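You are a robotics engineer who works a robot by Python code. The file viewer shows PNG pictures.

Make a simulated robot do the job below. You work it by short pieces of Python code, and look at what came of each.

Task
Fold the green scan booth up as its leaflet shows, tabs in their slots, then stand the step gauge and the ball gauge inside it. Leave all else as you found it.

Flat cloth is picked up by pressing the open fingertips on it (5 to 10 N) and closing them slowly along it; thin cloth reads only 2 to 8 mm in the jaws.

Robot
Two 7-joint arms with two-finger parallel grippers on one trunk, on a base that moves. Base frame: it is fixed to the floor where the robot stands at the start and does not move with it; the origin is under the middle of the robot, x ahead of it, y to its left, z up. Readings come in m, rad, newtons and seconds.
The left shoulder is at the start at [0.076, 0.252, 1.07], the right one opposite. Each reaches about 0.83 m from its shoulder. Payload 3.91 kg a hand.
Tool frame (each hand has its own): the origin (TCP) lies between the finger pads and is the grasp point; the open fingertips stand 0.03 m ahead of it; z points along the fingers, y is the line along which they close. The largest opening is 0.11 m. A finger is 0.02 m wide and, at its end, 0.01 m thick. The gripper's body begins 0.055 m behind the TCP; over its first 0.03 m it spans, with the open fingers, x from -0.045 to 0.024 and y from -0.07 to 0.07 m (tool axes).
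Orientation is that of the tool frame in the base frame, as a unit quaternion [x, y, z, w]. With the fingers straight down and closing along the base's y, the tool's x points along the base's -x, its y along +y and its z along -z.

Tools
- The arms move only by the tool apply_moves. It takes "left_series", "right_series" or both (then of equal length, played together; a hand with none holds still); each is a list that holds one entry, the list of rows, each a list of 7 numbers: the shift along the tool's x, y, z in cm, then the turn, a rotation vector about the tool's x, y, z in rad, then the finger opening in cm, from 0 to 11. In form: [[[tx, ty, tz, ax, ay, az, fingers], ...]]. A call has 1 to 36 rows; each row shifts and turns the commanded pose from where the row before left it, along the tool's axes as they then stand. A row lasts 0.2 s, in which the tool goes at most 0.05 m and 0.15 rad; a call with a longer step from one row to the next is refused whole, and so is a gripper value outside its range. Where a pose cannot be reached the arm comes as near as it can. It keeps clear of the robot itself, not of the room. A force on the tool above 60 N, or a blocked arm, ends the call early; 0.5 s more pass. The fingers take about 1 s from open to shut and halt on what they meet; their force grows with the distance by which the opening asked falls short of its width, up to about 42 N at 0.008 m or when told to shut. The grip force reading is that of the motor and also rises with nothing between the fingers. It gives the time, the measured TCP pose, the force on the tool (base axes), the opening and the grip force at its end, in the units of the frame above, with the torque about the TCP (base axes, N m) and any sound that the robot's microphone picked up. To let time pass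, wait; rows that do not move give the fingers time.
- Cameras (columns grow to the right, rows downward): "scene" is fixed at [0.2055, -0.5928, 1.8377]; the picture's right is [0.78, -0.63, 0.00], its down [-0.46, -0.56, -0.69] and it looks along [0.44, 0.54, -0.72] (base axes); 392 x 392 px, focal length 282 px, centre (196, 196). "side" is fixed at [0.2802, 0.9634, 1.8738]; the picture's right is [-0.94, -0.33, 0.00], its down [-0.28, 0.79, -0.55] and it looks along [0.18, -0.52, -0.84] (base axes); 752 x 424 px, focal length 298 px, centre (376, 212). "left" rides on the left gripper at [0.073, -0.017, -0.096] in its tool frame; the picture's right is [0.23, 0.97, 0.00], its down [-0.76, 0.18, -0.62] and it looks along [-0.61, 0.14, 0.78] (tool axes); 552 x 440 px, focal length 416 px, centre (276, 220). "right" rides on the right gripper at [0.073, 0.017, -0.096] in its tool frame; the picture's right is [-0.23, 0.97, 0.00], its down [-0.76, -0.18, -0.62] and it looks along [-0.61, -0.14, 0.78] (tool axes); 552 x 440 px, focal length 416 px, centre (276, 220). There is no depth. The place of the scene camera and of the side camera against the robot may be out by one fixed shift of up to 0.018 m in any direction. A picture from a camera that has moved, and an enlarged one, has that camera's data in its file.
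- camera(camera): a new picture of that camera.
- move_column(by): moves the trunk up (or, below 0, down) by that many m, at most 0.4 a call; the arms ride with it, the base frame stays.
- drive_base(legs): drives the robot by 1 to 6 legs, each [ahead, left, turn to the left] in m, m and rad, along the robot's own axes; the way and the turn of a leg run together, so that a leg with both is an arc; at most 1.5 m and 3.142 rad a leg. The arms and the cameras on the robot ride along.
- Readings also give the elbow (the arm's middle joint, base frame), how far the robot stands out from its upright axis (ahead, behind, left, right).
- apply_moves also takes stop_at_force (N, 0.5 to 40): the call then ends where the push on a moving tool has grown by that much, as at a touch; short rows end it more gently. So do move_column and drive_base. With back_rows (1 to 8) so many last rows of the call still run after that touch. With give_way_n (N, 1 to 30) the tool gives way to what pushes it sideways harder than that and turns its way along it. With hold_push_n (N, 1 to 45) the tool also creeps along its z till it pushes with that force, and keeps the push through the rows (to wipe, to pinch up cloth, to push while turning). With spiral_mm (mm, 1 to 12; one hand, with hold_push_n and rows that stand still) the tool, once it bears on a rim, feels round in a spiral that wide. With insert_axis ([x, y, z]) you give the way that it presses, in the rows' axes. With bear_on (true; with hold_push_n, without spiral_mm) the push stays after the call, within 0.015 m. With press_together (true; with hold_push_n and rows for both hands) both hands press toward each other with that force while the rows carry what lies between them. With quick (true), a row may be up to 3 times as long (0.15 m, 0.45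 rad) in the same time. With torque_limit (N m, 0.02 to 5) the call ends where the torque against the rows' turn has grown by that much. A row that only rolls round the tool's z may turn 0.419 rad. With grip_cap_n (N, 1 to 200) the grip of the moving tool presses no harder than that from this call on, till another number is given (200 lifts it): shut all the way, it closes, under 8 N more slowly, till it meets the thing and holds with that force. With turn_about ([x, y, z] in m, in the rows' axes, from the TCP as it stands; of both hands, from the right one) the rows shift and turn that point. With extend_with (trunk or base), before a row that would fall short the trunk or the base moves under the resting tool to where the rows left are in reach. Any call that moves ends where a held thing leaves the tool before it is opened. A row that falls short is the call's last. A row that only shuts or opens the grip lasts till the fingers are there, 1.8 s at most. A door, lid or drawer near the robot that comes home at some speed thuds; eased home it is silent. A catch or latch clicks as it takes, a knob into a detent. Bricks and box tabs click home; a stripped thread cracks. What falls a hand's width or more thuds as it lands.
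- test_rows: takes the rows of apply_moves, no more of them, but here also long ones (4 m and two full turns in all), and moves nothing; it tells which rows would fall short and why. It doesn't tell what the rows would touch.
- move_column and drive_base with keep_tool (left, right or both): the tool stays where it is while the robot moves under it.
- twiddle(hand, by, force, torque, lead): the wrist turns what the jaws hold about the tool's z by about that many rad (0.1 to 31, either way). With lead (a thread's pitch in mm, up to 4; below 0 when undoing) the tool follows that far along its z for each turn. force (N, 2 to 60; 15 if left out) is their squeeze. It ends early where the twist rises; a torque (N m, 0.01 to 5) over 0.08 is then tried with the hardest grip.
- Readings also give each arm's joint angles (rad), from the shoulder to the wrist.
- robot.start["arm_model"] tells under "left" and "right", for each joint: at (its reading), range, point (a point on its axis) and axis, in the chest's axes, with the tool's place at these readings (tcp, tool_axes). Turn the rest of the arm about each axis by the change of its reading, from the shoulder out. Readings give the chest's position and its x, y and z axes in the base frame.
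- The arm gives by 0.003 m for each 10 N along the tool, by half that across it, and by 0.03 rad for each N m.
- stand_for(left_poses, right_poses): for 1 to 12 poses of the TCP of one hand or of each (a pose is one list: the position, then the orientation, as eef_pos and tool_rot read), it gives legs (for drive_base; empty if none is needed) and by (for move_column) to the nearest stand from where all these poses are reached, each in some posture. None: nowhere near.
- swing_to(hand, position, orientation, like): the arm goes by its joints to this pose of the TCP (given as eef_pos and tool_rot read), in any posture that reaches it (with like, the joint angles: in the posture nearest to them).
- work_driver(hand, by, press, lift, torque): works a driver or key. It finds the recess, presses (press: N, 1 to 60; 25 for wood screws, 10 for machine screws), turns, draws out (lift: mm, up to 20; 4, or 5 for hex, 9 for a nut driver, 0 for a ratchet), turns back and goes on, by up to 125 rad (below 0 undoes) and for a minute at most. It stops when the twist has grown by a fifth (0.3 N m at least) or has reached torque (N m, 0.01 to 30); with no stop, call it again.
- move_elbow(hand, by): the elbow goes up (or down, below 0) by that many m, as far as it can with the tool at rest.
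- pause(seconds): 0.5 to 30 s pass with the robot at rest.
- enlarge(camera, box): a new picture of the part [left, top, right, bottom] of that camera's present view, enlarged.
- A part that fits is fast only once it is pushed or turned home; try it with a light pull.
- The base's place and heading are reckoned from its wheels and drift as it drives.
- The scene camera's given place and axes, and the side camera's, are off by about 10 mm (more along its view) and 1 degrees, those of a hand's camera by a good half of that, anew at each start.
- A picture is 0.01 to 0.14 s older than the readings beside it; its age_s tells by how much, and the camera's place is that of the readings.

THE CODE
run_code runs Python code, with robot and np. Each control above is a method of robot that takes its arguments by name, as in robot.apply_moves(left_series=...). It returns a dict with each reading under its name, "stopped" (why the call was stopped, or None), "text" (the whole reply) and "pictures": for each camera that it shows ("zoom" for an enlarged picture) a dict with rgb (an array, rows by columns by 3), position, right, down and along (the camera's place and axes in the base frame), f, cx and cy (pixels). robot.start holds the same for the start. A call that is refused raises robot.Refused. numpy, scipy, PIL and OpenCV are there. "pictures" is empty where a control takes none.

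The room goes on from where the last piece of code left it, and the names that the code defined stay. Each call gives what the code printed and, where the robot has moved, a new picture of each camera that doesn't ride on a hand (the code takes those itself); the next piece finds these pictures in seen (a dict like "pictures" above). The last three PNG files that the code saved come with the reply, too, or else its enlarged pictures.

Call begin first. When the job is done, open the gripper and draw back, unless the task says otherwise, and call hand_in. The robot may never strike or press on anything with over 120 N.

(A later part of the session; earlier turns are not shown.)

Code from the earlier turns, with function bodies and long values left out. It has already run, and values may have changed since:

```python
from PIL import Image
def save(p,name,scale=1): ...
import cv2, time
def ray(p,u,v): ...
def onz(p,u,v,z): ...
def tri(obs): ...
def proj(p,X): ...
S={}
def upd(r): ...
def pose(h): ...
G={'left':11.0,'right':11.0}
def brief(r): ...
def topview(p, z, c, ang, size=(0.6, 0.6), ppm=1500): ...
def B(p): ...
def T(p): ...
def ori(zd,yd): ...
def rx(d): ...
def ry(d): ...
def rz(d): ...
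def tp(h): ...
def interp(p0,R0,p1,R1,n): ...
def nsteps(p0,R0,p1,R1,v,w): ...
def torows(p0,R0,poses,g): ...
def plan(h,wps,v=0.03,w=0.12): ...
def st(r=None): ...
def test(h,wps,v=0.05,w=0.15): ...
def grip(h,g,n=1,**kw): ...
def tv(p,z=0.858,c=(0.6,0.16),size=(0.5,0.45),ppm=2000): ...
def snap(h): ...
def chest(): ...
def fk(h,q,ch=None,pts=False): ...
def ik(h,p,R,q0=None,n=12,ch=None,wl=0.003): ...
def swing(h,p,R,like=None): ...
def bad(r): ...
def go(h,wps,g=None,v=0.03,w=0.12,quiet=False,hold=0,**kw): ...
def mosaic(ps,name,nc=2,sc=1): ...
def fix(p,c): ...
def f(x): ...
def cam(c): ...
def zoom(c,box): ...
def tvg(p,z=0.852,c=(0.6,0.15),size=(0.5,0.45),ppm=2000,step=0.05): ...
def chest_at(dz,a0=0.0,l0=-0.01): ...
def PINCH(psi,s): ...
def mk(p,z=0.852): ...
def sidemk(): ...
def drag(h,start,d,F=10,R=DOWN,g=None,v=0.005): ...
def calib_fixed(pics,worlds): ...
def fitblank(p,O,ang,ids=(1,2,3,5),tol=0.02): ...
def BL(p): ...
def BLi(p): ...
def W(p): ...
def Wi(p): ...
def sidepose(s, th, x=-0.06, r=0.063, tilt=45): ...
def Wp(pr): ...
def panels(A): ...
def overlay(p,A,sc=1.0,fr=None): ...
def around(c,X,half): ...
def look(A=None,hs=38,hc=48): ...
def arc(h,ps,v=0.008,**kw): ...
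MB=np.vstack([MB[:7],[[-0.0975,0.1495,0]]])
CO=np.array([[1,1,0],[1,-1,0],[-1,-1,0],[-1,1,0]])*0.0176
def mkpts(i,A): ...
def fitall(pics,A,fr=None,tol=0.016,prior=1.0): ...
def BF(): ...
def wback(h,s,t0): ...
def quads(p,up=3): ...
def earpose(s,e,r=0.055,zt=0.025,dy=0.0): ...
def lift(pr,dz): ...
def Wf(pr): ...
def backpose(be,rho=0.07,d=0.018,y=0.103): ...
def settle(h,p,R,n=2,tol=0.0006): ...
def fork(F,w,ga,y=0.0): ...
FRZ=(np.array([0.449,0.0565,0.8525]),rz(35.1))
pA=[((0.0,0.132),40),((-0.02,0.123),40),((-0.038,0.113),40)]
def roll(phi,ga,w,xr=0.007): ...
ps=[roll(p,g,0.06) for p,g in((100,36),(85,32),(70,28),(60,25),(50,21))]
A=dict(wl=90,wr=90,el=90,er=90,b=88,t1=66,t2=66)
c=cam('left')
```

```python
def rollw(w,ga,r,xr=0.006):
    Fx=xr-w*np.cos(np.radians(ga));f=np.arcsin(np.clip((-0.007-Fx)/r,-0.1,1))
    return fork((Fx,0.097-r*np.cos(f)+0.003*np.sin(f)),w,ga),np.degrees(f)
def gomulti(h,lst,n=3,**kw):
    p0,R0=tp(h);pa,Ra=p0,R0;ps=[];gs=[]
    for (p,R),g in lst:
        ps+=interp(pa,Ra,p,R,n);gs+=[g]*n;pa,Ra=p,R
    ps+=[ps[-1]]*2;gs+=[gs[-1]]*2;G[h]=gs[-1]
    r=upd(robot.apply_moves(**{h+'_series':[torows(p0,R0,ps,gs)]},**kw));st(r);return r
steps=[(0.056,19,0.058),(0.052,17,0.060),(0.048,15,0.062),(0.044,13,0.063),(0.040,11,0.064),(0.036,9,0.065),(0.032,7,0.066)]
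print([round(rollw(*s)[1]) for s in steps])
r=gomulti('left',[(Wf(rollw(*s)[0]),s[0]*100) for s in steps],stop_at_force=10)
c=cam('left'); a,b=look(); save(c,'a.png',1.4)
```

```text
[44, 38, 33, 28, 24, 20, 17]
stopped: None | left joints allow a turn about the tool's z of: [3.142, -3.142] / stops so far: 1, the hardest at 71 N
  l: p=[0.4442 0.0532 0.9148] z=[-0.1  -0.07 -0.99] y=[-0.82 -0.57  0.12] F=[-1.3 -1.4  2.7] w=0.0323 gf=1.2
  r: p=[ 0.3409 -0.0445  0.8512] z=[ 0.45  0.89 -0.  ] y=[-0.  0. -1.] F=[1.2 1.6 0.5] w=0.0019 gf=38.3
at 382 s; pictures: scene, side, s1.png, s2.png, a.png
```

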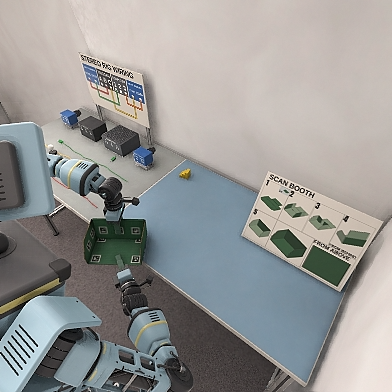

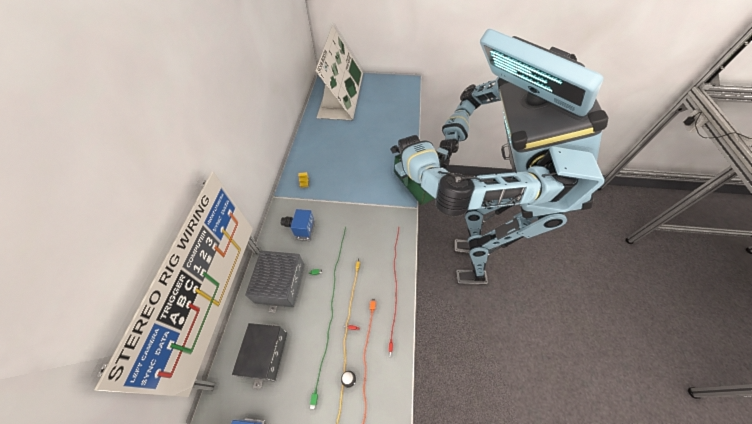

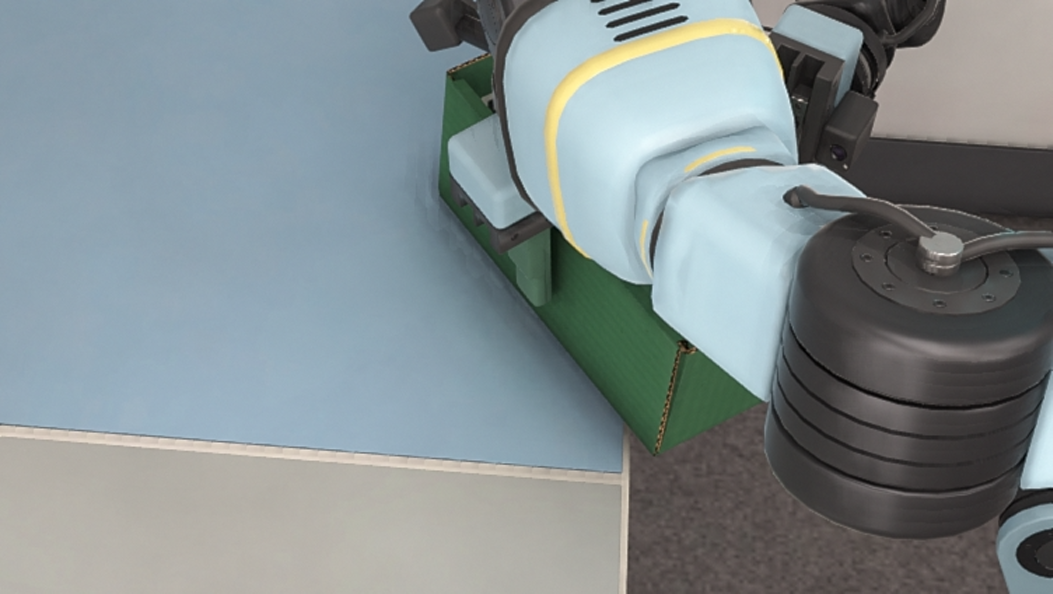

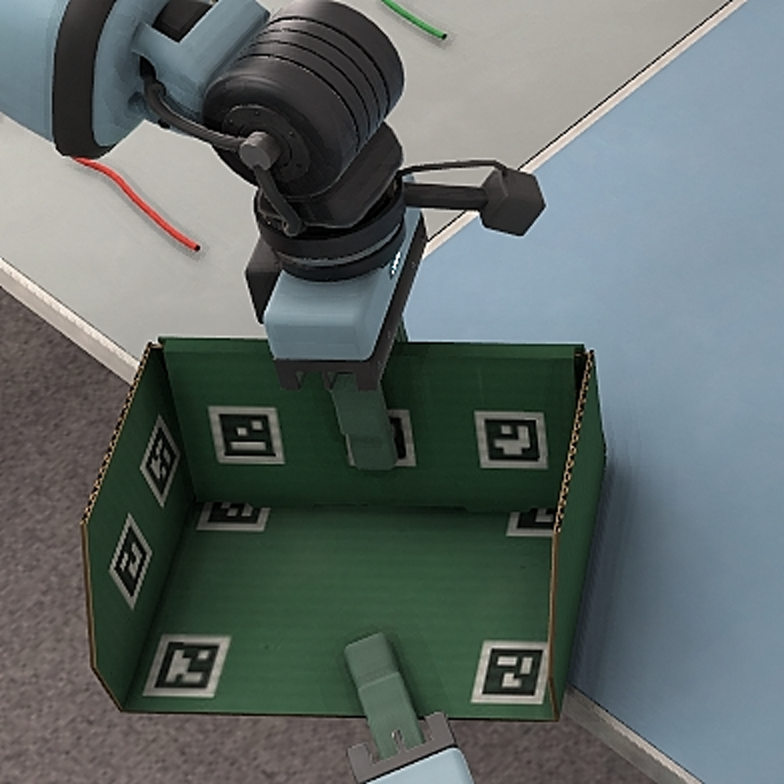

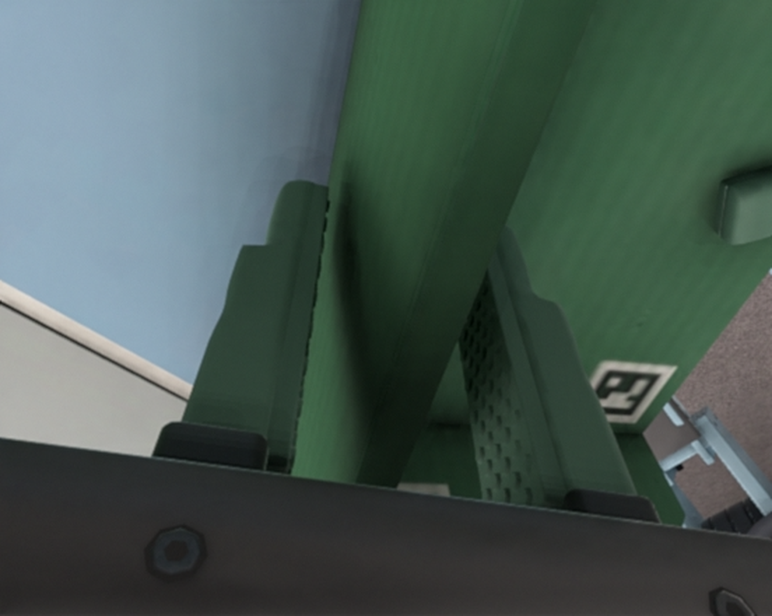

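```python
for s in [(0.028,5,0.069,0.0055),(0.024,4,0.070,0.005),(0.020,3,0.070,0.005),(0.016,2,0.070,0.0045),(0.012,1,0.070,0.004)]:
    r=gomulti('left',[(Wf(rollw(*s)[0]),s[0]*100)],stop_at_force=12)
    if bad(r): break
print(r['text'])
c=cam('left'); a,b=look(hc=30); save(c,'a.png',1.4)
```

```text
stopped: None | left joints allow a turn about the tool's z of: [3.142, -2.793] / stops so far: 1, the hardest at 71 N
  l: p=[0.4426 0.0529 0.9122] z=[-0.08 -0.05 -1.  ] y=[-0.81 -0.58  0.09] F=[-2.9 -3.1  6.4] w=0.0285 gf=2.2
  r: p=[ 0.3409 -0.0444  0.8512] z=[ 0.45  0.89 -0.  ] y=[-0.  0. -1.] F=[1.7 1.  0.9] w=0.0019 gf=38.4
stopped: None | left joints allow a turn about the tool's z of: [3.142, -2.793] / stops so far: 1, the hardest at 71 N
  l: p=[0.4436 0.053  0.9141] z=[-0.07 -0.04 -1.  ] y=[-0.82 -0.57  0.08] F=[-8.5 -3.  10.2] w=0.0268 gf=12.6
  r: p=[ 0.342  -0.0449  0.8514] z=[0.45 0.89 0.  ] y=[-0.  0. -1.] F=[5.2 3.2 0.7] w=0.0019 gf=38.6
stopped: stopped in row 5 (left hand): the force on the tool changed by as much as was asked; the commanded pose now lies on the row's line, as far along as the tool got | left joints allow a turn about the tool's z of: [3.142, -2.793] / stops so far: 1, the hardest at 71 N / stopped in row 5 (left hand): the force on the tool changed by as much as was asked; the commanded pose now lies on the row's line, as far along as the tool got
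  l: p=[0.4454 0.0527 0.9134] z=[-0.05 -0.04 -1.  ] y=[-0.82 -0.57  0.07] F=[-0.2  0.6  2.9] w=0.0247 gf=24.3
  r: p=[ 0.3433 -0.0443  0.8505] z=[0.45 0.89 0.01] y=[ 0.01  0.   -1.  ] F=[-0.6  0.1  2.2] w=0.0019 gf=38.4
clock: 386.5
left_eef_pos: [0.42, 0.1574, 0.9134]
left_tool_rot: [0.935, -0.353, -0.01, 0.034]
left_force: [-0.3, 0.5, 2.9]
left_mean force: [-13.07, -6.54, 20.92]
left_wrist_torque: [-0.26, 0.09, -0.03]
left_grip_width: 0.0247
left_grasp_force: 24.3
left_joint angles: [2.175, 0.368, -1.918, 1.67, -1.377, 1.248, 0.274]
left_elbow: [0.2487, 0.4032, 1.1906]
right_eef_pos: [0.344, 0.0389, 0.8505]
right_tool_rot: [-0.701, 0.079, -0.084, 0.704]
right_force: [-0.6, 0.0, 2.2]
right_mean force: [5.74, 5.85, -1.15]
right_wrist_torque: [0.06, -0.1, 0.1]
right_grip_width: 0.0019
right_grasp_force: 38.4
right_joint angles: [0.916, 0.81, -1.328, 2.039, -1.901, -0.225, 0.988]
right_elbow: [0.2527, -0.4383, 0.9276]
left joints allow a turn about the tool's z of: [3.142, -2.793]
trunk travel left (down, up): [-0.413, 0.102]
robot x, y, heading: [-0.0372, -0.0239, 0.238]
stands out: [0.575, 0.286, 0.416, 0.543]
chest position: [0.0039, -0.0127, 1.1595]
chest axes: [[0.8764, 0.2164, -0.4302], [-0.2397, 0.9709, 0.0], [0.4176, 0.1031, 0.9027]]
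stops so far: 1, the hardest at 71 N
stopped in row 5 (left hand): the force on the tool changed by as much as was asked; the commanded pose now lies on the row's line, as far along as the tool got
at 386 s; pictures: scene, side, s1.png, s2.png, a.png
```

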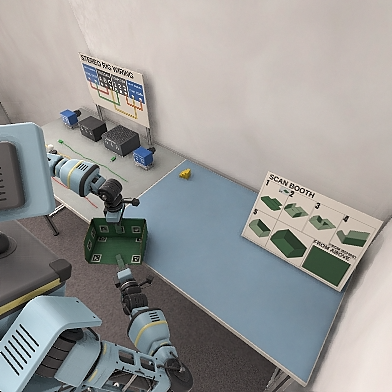

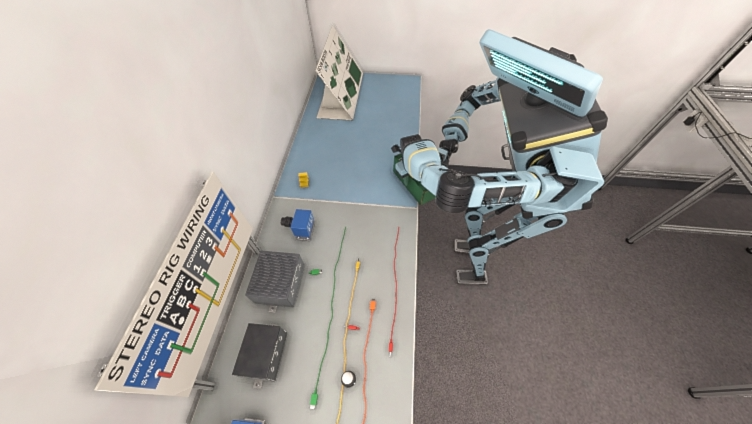

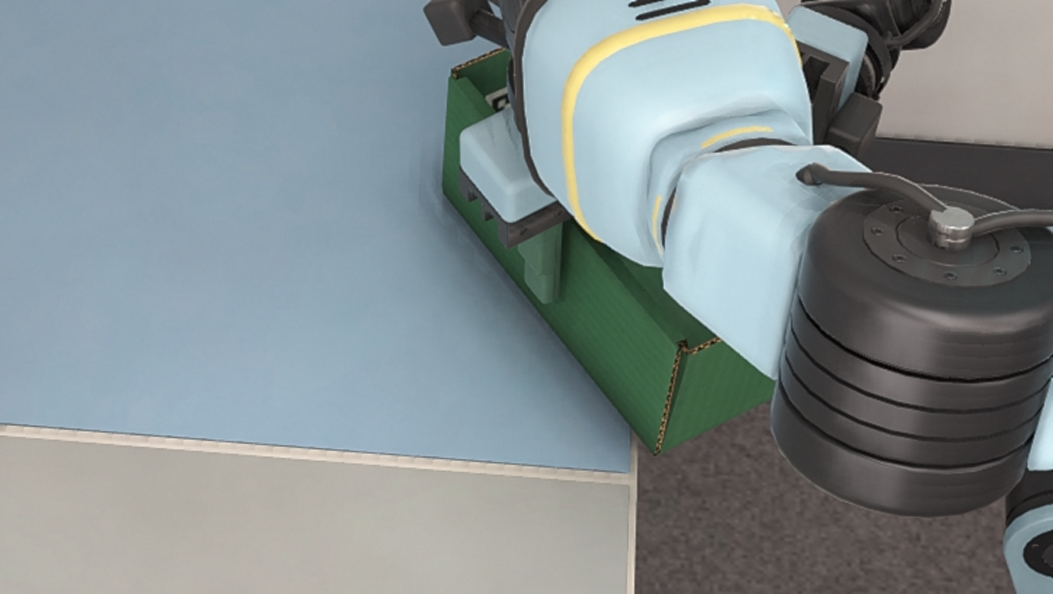

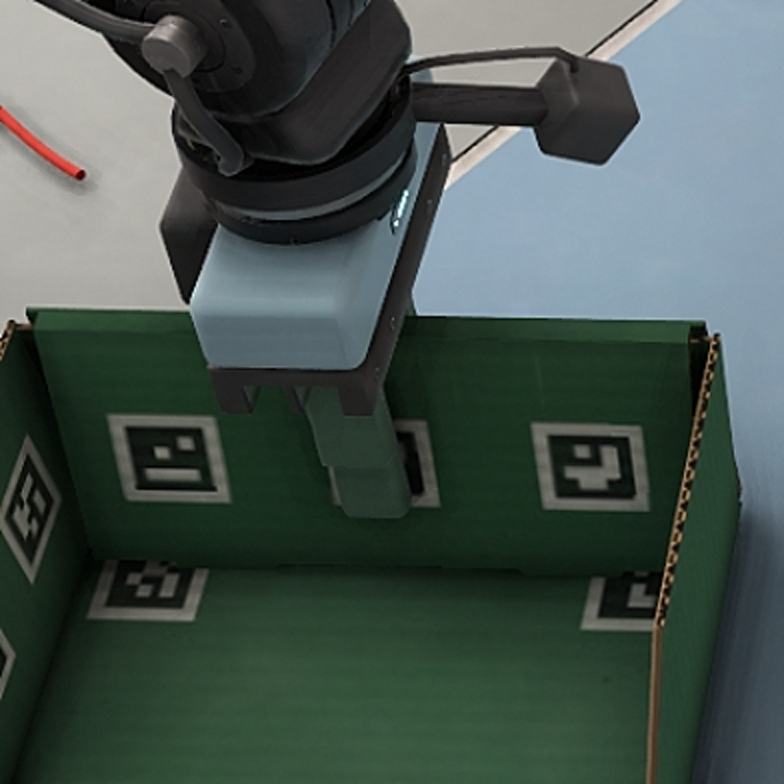

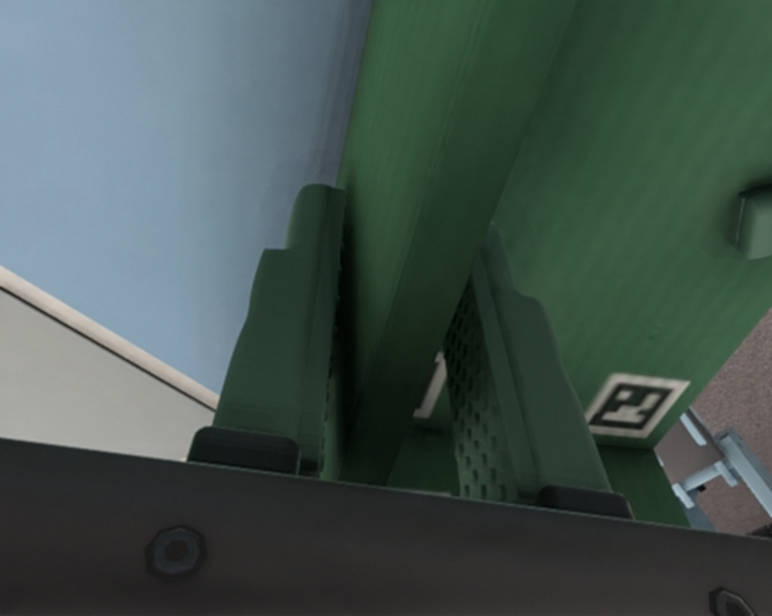

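```python
def rear(w,ga,zr=0.022,xr=0.004):
    g=np.radians(ga);return fork((xr-w*np.cos(g),zr+w*np.sin(g)),w,ga)
def sounds(r): return [l for l in r['text'].split('\n') if any(k in l.lower() for k in('click','sound','heard','crack','thud','micro'))]
def rep(r,tag=''):
    p,R=tp('left');zz=FRZ[1].inv().apply(R.apply([0,0,1]))
    print(tag,'w',S['left_grip_width'],'gf',S['left_grasp_force'],'F',FRZ[1].inv().apply(T(S['left_force'])).round(1),'p',FRZ[1].inv().apply(p-FRZ[0]),'ga',np.degrees(np.arcsin(-zz[0])).round(1),sounds(r),r.get('stopped'))
r=grip('left',2.9,3); rep(r,'ease')
r=go('left',[Wf(rear(0.029,0))],v=0.003,w=0.02,stop_at_force=12,quiet=True,hold=2); rep(r,'low')
b0=around('scene',W([0,0,0.03]),28)
r=go('left',[Wf(rear(0.025,2))],g=2.4,v=0.001,w=0.012,stop_at_force=15,quiet=True,hold=2,grip_cap_n=22); rep(r,'close')
r=go('left',[Wf(rear(0.022,6))],g=2.0,v=0.001,w=0.012,stop_at_force=15,quiet=True,hold=2); rep(r,'rock')
b1=around('scene',W([0,0,0.03]),28); mosaic([b0,b1],'a.png',sc=1.7)
```

```text
ease w 0.0282 gf 0.0 F [-0.3 -0.1 -0.5] p [-0.0055 -0.0002  0.0612] ga 3.5 [] None
low w 0.0294 gf 3.2 F [3.2 0.1 3.8] p [-0.0091 -0.0015  0.0521] ga -0.0 [] None
close w 0.0262 gf 12.7 F [ 2.8 -2.3  3.6] p [-0.0083 -0.0003  0.0523] ga 1.8 [] None
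rock w 0.0226 gf 13.7 F [ 2.5 -0.4  1.8] p [-0.0046  0.0008  0.053 ] ga 6.1 [] None
at 392 s; pictures: scene, side, a.png
```

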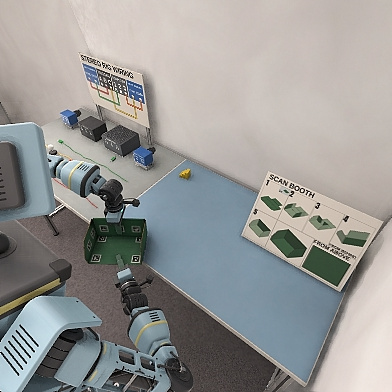

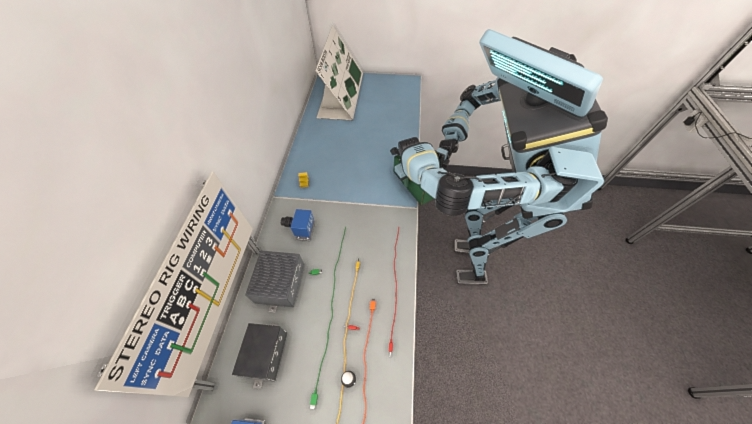

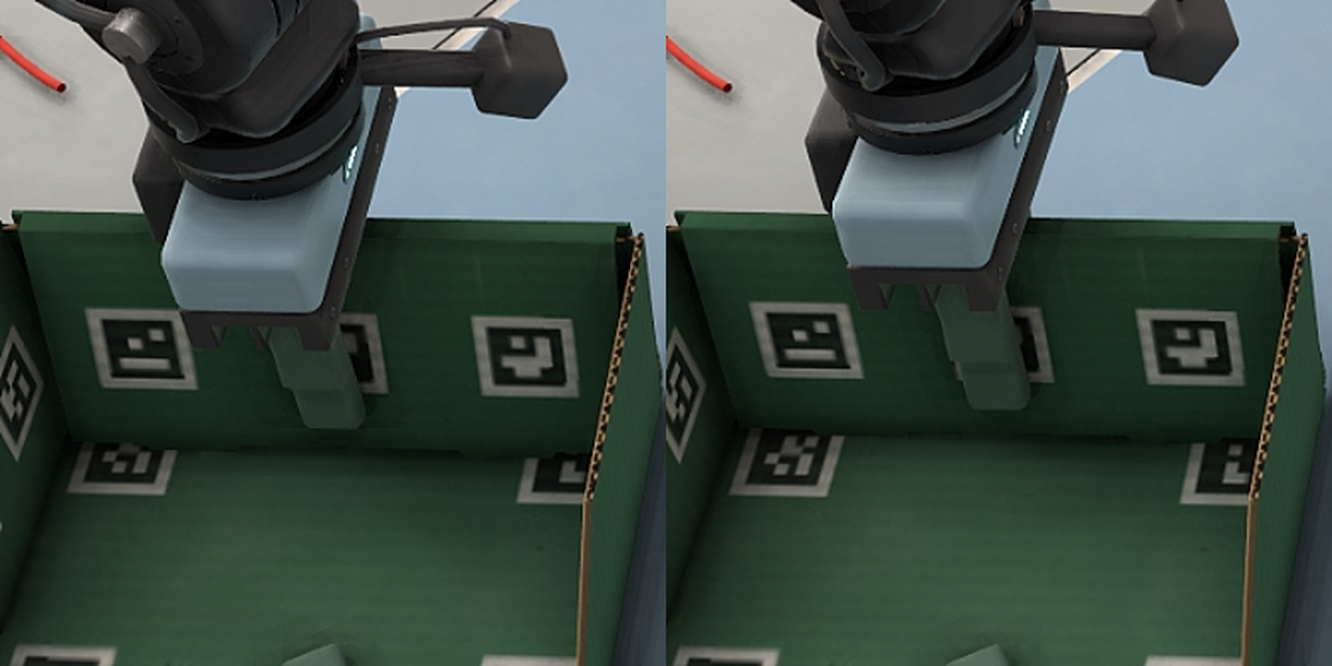

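```python
r=grip('left',2.35,2); rep(r,'ease')
r=go('left',[Wf(rear(0.0235,-2))],v=0.003,w=0.025,stop_at_force=12,quiet=True,hold=2); rep(r,'back')
r=go('left',[Wf(rear(0.021,0))],g=1.9,v=0.001,w=0.012,stop_at_force=15,quiet=True,hold=1); rep(r,'close')
r=go('left',[Wf(rear(0.017,4))],g=1.4,v=0.001,w=0.012,stop_at_force=15,quiet=True,hold=2); rep(r,'rock')
b0=b1;b1=around('scene',W([0,0,0.03]),28); mosaic([b0,b1],'a.png',sc=1.7); save(cam('left'),'b.png')
```

```text
ease w 0.024 gf 2.0 F [ 2.5  0.3 -0.9] p [-0.004   0.0006  0.0514] ga 6.4 [] None
back w 0.0246 gf 4.0 F [2.9 1.6 0.8] p [-0.0086 -0.0006  0.0514] ga -1.5 [] None
close w 0.0209 gf 10.0 F [2.3 1.  0.8] p [-0.006   0.0004  0.0522] ga -0.1 [] None
rock w 0.0171 gf 13.8 F [ 4.2  1.6 -1.6] p [-0.0031 -0.0001  0.0521] ga 3.2 [] None
at 398 s; pictures: scene, side, a.png, b.png
```

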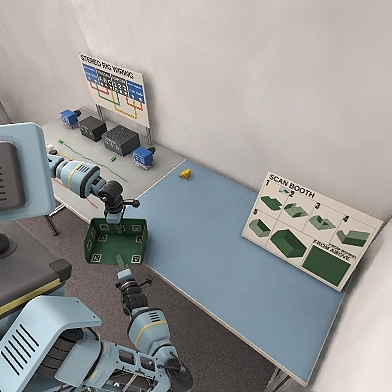

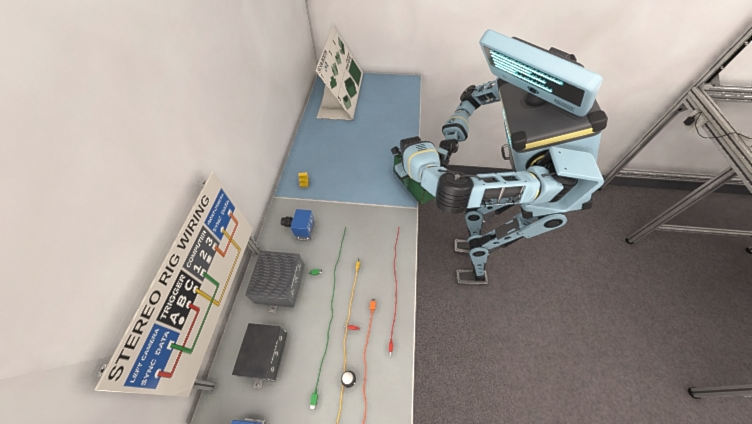

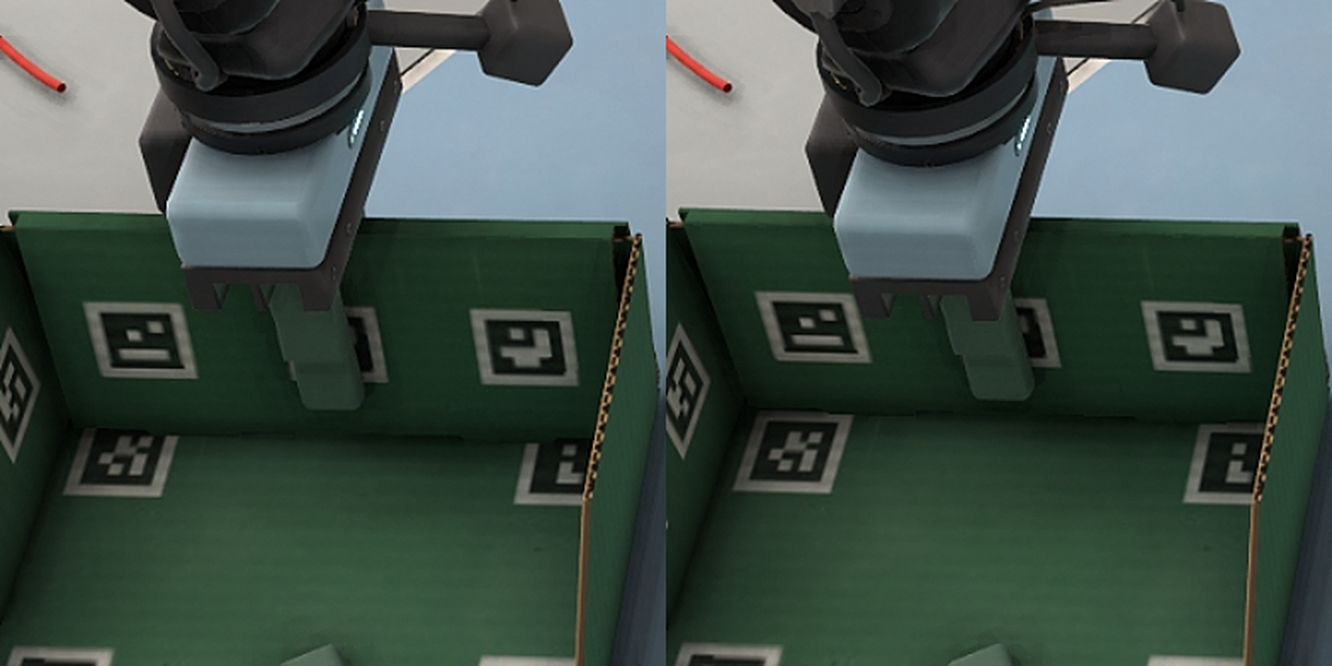

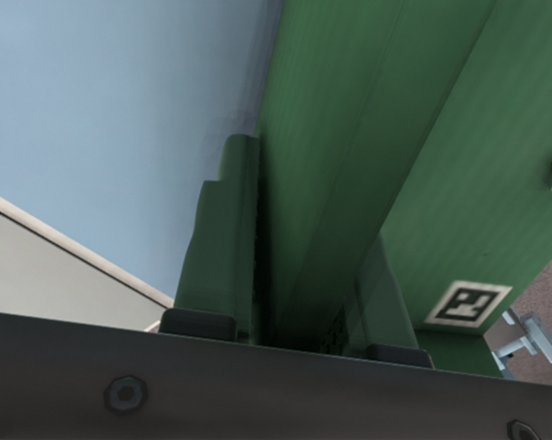

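```python
r=grip('left',1.8,2); rep(r,'ease')
r=go('left',[Wf(rear(0.018,-2,xr=0.005))],v=0.003,w=0.025,stop_at_force=12,quiet=True,hold=2); rep(r,'back')
r=go('left',[Wf(rear(0.015,-0.5))],g=1.3,v=0.001,w=0.012,stop_at_force=15,quiet=True,hold=1); rep(r,'close')
r=go('left',[Wf(rear(0.012,0.5))],g=0.9,v=0.001,w=0.012,stop_at_force=15,quiet=True,hold=2); rep(r,'rock')
print(r['text'])
b0=b1;b1=around('scene',W([0,0,0.03]),28); mosaic([b0,b1],'a.png',sc=1.7); save(cam('left'),'b.png')
```

```text
ease w 0.0181 gf 1.2 F [ 2.5 -0.2  0.6] p [-0.0025  0.0009  0.0528] ga 3.2 [] None
back w 0.0184 gf 1.9 F [2.9 1.1 2.8] p [-0.0039 -0.0005  0.0523] ga -1.5 [] None
close w 0.0152 gf 12.7 F [5.9 1.  3.6] p [-0.0036  0.0002  0.0526] ga -0.3 [] None
rock w 0.0124 gf 16.1 F [3.9 0.7 3. ] p [-0.0029 -0.0007  0.0521] ga 0.4 [] None
clock: 402.0
left_eef_pos: [0.4212, 0.1593, 0.9046]
left_tool_rot: [0.937, -0.35, -0.002, 0.003]
left_force: [2.0, 3.4, 3.0]
left_mean force: [2.7, 4.07, 3.9]
left_wrist_torque: [0.07, 0.07, -0.09]
left_grip_width: 0.0124
left_grasp_force: 16.1
left_joint angles: [2.194, 0.349, -1.96, 1.691, -1.429, 1.229, 0.326]
left_elbow: [0.2502, 0.3974, 1.1926]
right_eef_pos: [0.3423, 0.0379, 0.8508]
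right_tool_rot: [-0.702, 0.08, -0.083, 0.703]
right_force: [-2.9, -4.8, 1.2]
right_mean force: [-2.2, -4.31, 0.62]
right_wrist_torque: [0.1, -0.08, 0.21]
right_grip_width: 0.0019
right_grasp_force: 38.6
right_joint angles: [0.913, 0.815, -1.321, 2.047, -1.895, -0.22, 0.983]
right_elbow: [0.2488, -0.4414, 0.9296]
left joints allow a turn about the tool's z of: [3.316, -2.967]
trunk travel left (down, up): [-0.413, 0.102]
robot x, y, heading: [-0.0373, -0.024, 0.238]
stands out: [0.571, 0.286, 0.41, 0.544]
chest position: [0.004, -0.0131, 1.1571]
chest axes: [[0.8755, 0.2162, -0.4322], [-0.2397, 0.9709, 0.0001], [0.4196, 0.1035, 0.9018]]
stops so far: 1, the hardest at 71 N
at 402 s; pictures: scene, side, a.png, b.png
```

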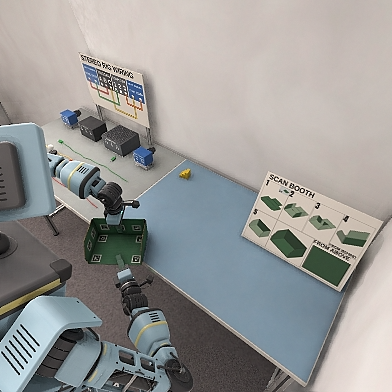

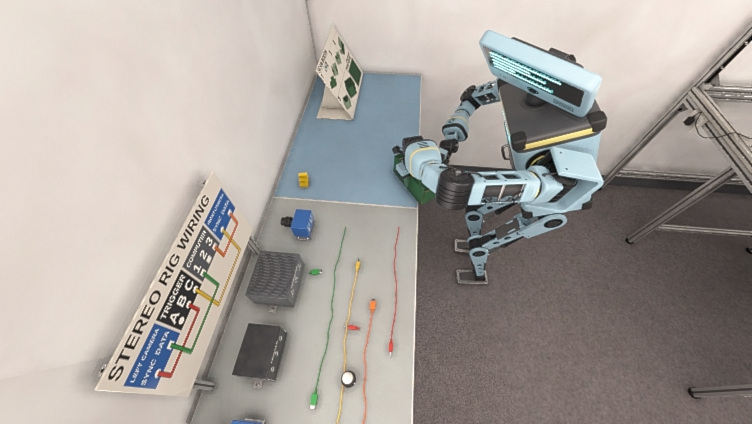

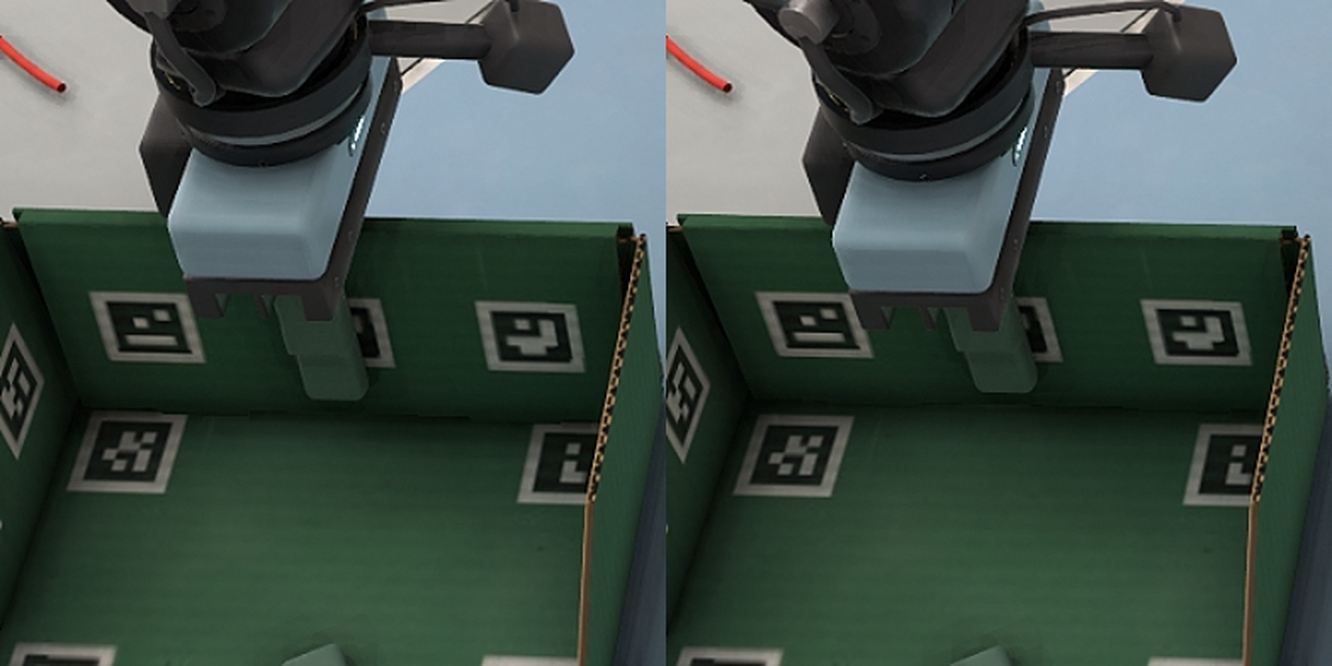

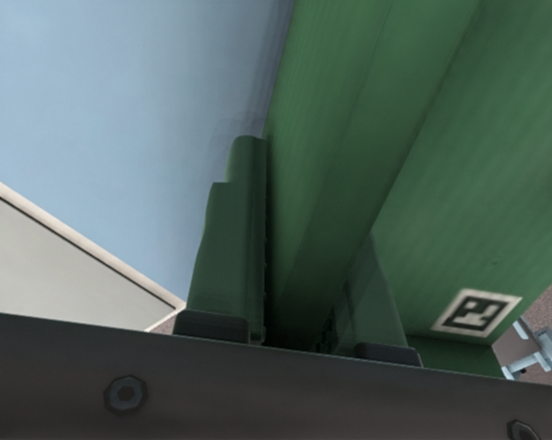

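```python
r=go('left',[Wf(rear(0.010,0.0))],g=0.55,v=0.001,w=0.012,stop_at_force=15,quiet=True,hold=3,grip_cap_n=28); rep(r,'squeeze')
b0=around('scene',W([0,0,0.03]),28)
r=grip('left',1.3,3); rep(r,'ease'); print([k for k in r if k not in S or 'sound' in k], r['text'].split('\n')[-3:])
b1=around('scene',W([0,0,0.03]),28); mosaic([b0,b1],'a.png',sc=1.7); save(cam('left'),'b.png')
```

```text
squeeze w 0.0104 gf 23.9 F [2.2 1.  4.1] p [-0.002   0.0005  0.0526] ga -0.1 [] None
ease w 0.0132 gf 1.8 F [ 1.9  0.4 -0.9] p [-0.0017  0.0003  0.0514] ga -0.2 [] None
['text', 'pictures'] ['chest position: [0.0042, -0.0129, 1.1571]', 'chest axes: [[0.8755, 0.2161, -0.4323], [-0.2397, 0.9708, 0.0], [0.4197, 0.1037, 0.9017]]', 'stops so far: 1, the hardest at 71 N']
at 405 s; pictures: scene, side, a.png, b.png
```

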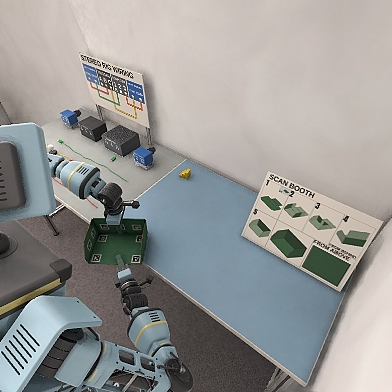

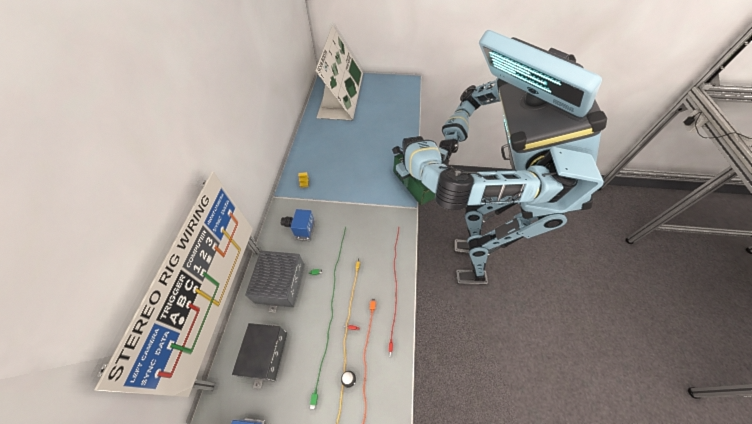

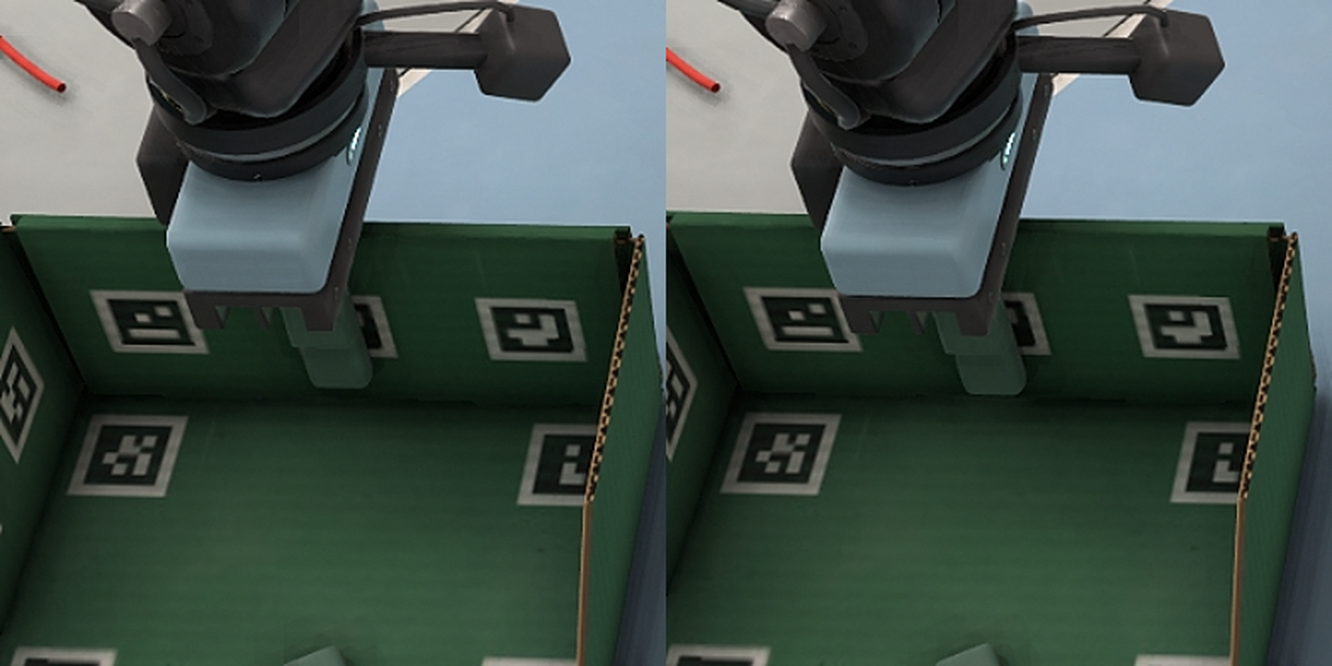

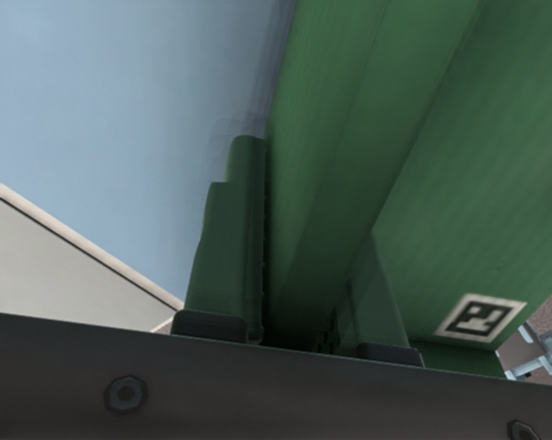

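```python
def bright(im,g=3.0):
    x=im.astype(float)*g; return np.clip(x,0,255).astype('u1')
def avgzoom(c,X,half,n=6):
    ps=[around(c,X,half) for i in range(n)];p=dict(ps[0]);p['rgb']=np.mean([q['rgb'] for q in ps],0);return p
def tabview(name='a.png'):
    p=avgzoom('scene',W([-0.005,0,0.01]),32)
    im=cv2.resize(p['rgb'][150:270,30:370],None,fx=4,fy=4,interpolation=cv2.INTER_CUBIC)
    Image.fromarray(bright(im)).save(name);return p
p=tabview()
fr,_,_=fitall([p],dict(wl=90,wr=90))
im=cv2.resize(p['rgb'],None,fx=4,fy=4,interpolation=cv2.INTER_CUBIC);im=bright(im)
for s in(1,-1):
    pts=np.array([proj(p,B(W([x,s*y,0]))) for x,y in((-.007,.039),(-.007,.075),(-.002,.075),(-.002,.039))])*4
    cv2.polylines(im,[pts.astype('i4')],True,(255,40,200),1)
for i in (1,2):
    pts=np.array([proj(p,B(W(x))) for x in MB[i]+CO])*4;cv2.polylines(im,[pts.astype('i4')],True,(255,40,200),1)
Image.fromarray(im[600:1080,120:1480]).save('b.png')
```

```text
ids [5] dpos [ 0.0014 -0.      0.0002] drot [0.1 0.1 0.1] wl,wr [90. 90.] rms 0.82
at 405 s; pictures: a.png, b.png
```

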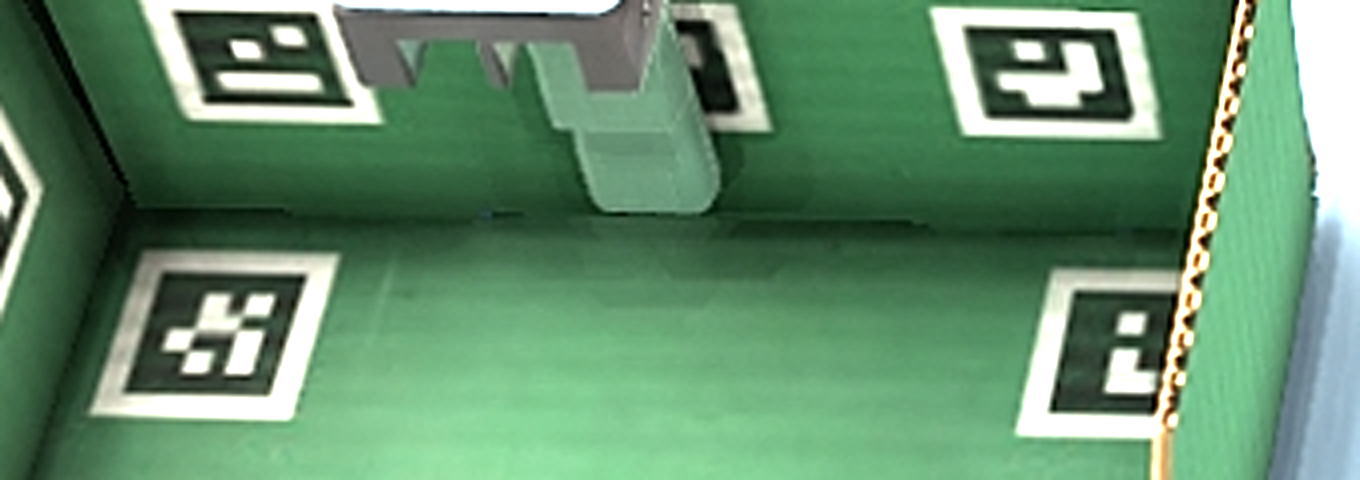

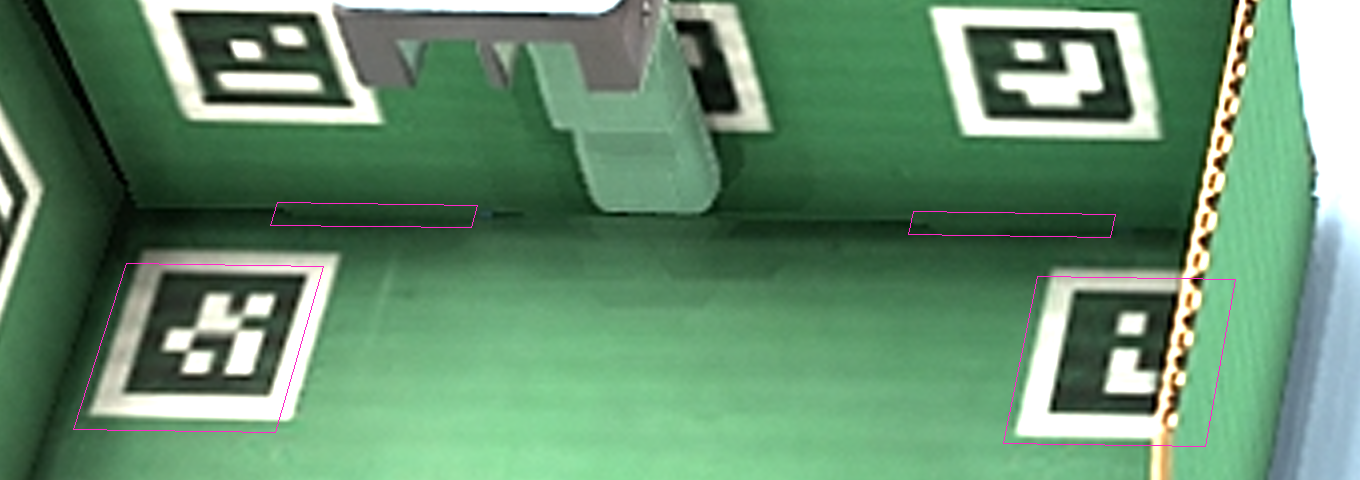

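```python
r=go('left',[Wf(fork((-0.0095,0.020),0.017,-4))],g=1.7,v=0.002,w=0.02,stop_at_force=10,quiet=True,hold=2); rep(r,'tilt')
for k in range(7):
    d=tp('left')[1].inv().apply(FRZ[1].apply([0.001,0,0]))*100
    r=upd(robot.apply_moves(left_series=[[[float(x) for x in d]+[0,0,0,1.7],[0,0,0,0,0,0,1.7],[0,0,0,0,0,0,1.7]]])); rep(r,f'push{k}')
    if sounds(r) or FRZ[1].inv().apply(T(S['left_force']))[0]<-11: break
p=tabview()
```

```text
tilt w 0.0172 gf 2.0 F [ 3.2 -0.1  0.6] p [-0.003   0.0003  0.0511] ga -3.6 [] None
push0 w 0.0172 gf 1.5 F [2.9 1.1 0.9] p [-0.0026  0.      0.0508] ga -3.6 [] None
push1 w 0.0174 gf 0.5 F [ 1.3  0.2 -0.8] p [-0.0012  0.0009  0.0503] ga -3.6 [] None
push2 w 0.0171 gf 0.1 F [ 0.2 -0.4  0.5] p [-0.001  -0.0003  0.0502] ga -3.8 [] None
push3 w 0.0171 gf 0.1 F [-0.2  0.2  0.9] p [0.0016 0.0002 0.0504] ga -3.8 [] None
push4 w 0.0171 gf 0.1 F [-0.4  0.9 -1.1] p [0.0015 0.0003 0.0503] ga -3.8 [] None
push5 w 0.0172 gf 1.0 F [-1.5  0.2 -0.1] p [0.0018 0.0004 0.0497] ga -3.5 [] None
push6 w 0.0174 gf 1.2 F [-2.2 -1.4 -0.3] p [0.0023 0.0004 0.0497] ga -3.5 [] None
at 411 s; pictures: scene, side, a.png
```

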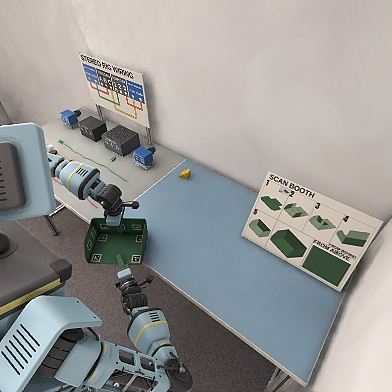

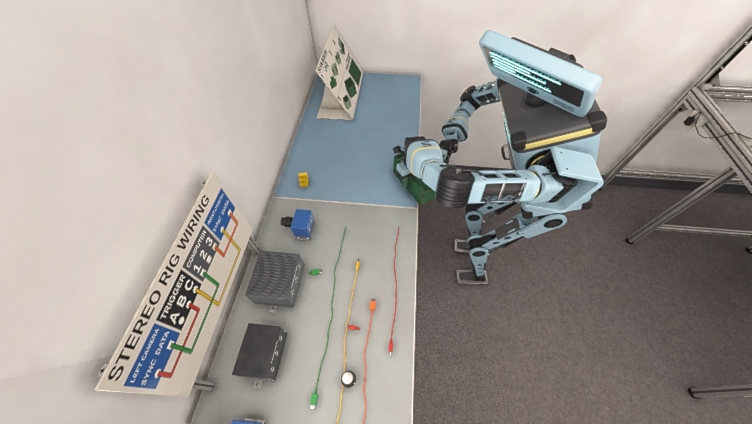

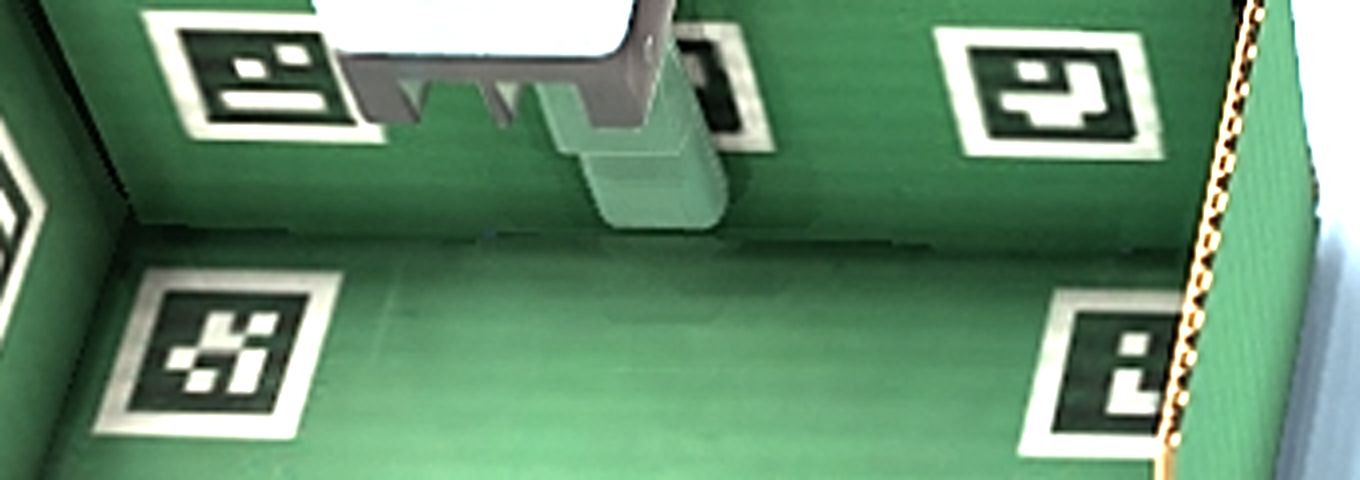

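```python
def nudge(v,g):
    d=tp('left')[1].inv().apply(FRZ[1].apply(v))*100
    return upd(robot.apply_moves(left_series=[[[float(x) for x in d]+[0,0,0,g],[0,0,0,0,0,0,g],[0,0,0,0,0,0,g]]]))
for k in range(9):
    r=nudge([0.001,0,0],1.7); rep(r,f'push{k}')
    if sounds(r) or FRZ[1].inv().apply(T(S['left_force']))[0]<-11: break
p=tabview(); save(cam('left'),'b.png'); st()
```

```text
push0 w 0.0177 gf 1.7 F [-3.8  0.  -0.7] p [0.0034 0.0008 0.0503] ga -3.4 [] None
push1 w 0.0177 gf 3.2 F [-5.4 -0.1 -0.1] p [0.0035 0.0002 0.0507] ga -3.4 [] None
push2 w 0.0178 gf 3.6 F [-6.2  0.1  1.2] p [0.0037 0.0001 0.0506] ga -3.3 [] None
push3 w 0.0181 gf 3.7 F [-7.3 -0.4  2.2] p [0.0038 0.0004 0.0498] ga -3.0 [] None
push4 w 0.0182 gf 4.1 F [-8.4 -1.   2.6] p [ 0.0044 -0.0006  0.0501] ga -3.1 [] None
push5 w 0.0182 gf 4.0 F [-10.1   1.3   2.1] p [ 0.0046 -0.0007  0.0501] ga -3.1 [] None
push6 w 0.0182 gf 5.6 F [-10.6  -0.1   2.9] p [ 0.0053 -0.0009  0.049 ] ga -3.0 [] None
push7 w 0.0186 gf 5.4 F [-11.8   0.5   2.1] p [ 0.0045 -0.0013  0.0504] ga -3.0 [] None
  l: p=[0.4534 0.058  0.9029] z=[ 0.05  0.02 -1.  ] y=[-0.82 -0.57 -0.05] F=[-9.9 -6.4  2.1] w=0.0186 gf=5.4
  r: p=[ 0.3459 -0.0406  0.8516] z=[0.46 0.89 0.  ] y=[ 0.  0. -1.] F=[8.4 6.4 1.1] w=0.0019 gf=39.1
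at 416 s; pictures: scene, side, a.png, b.png
```

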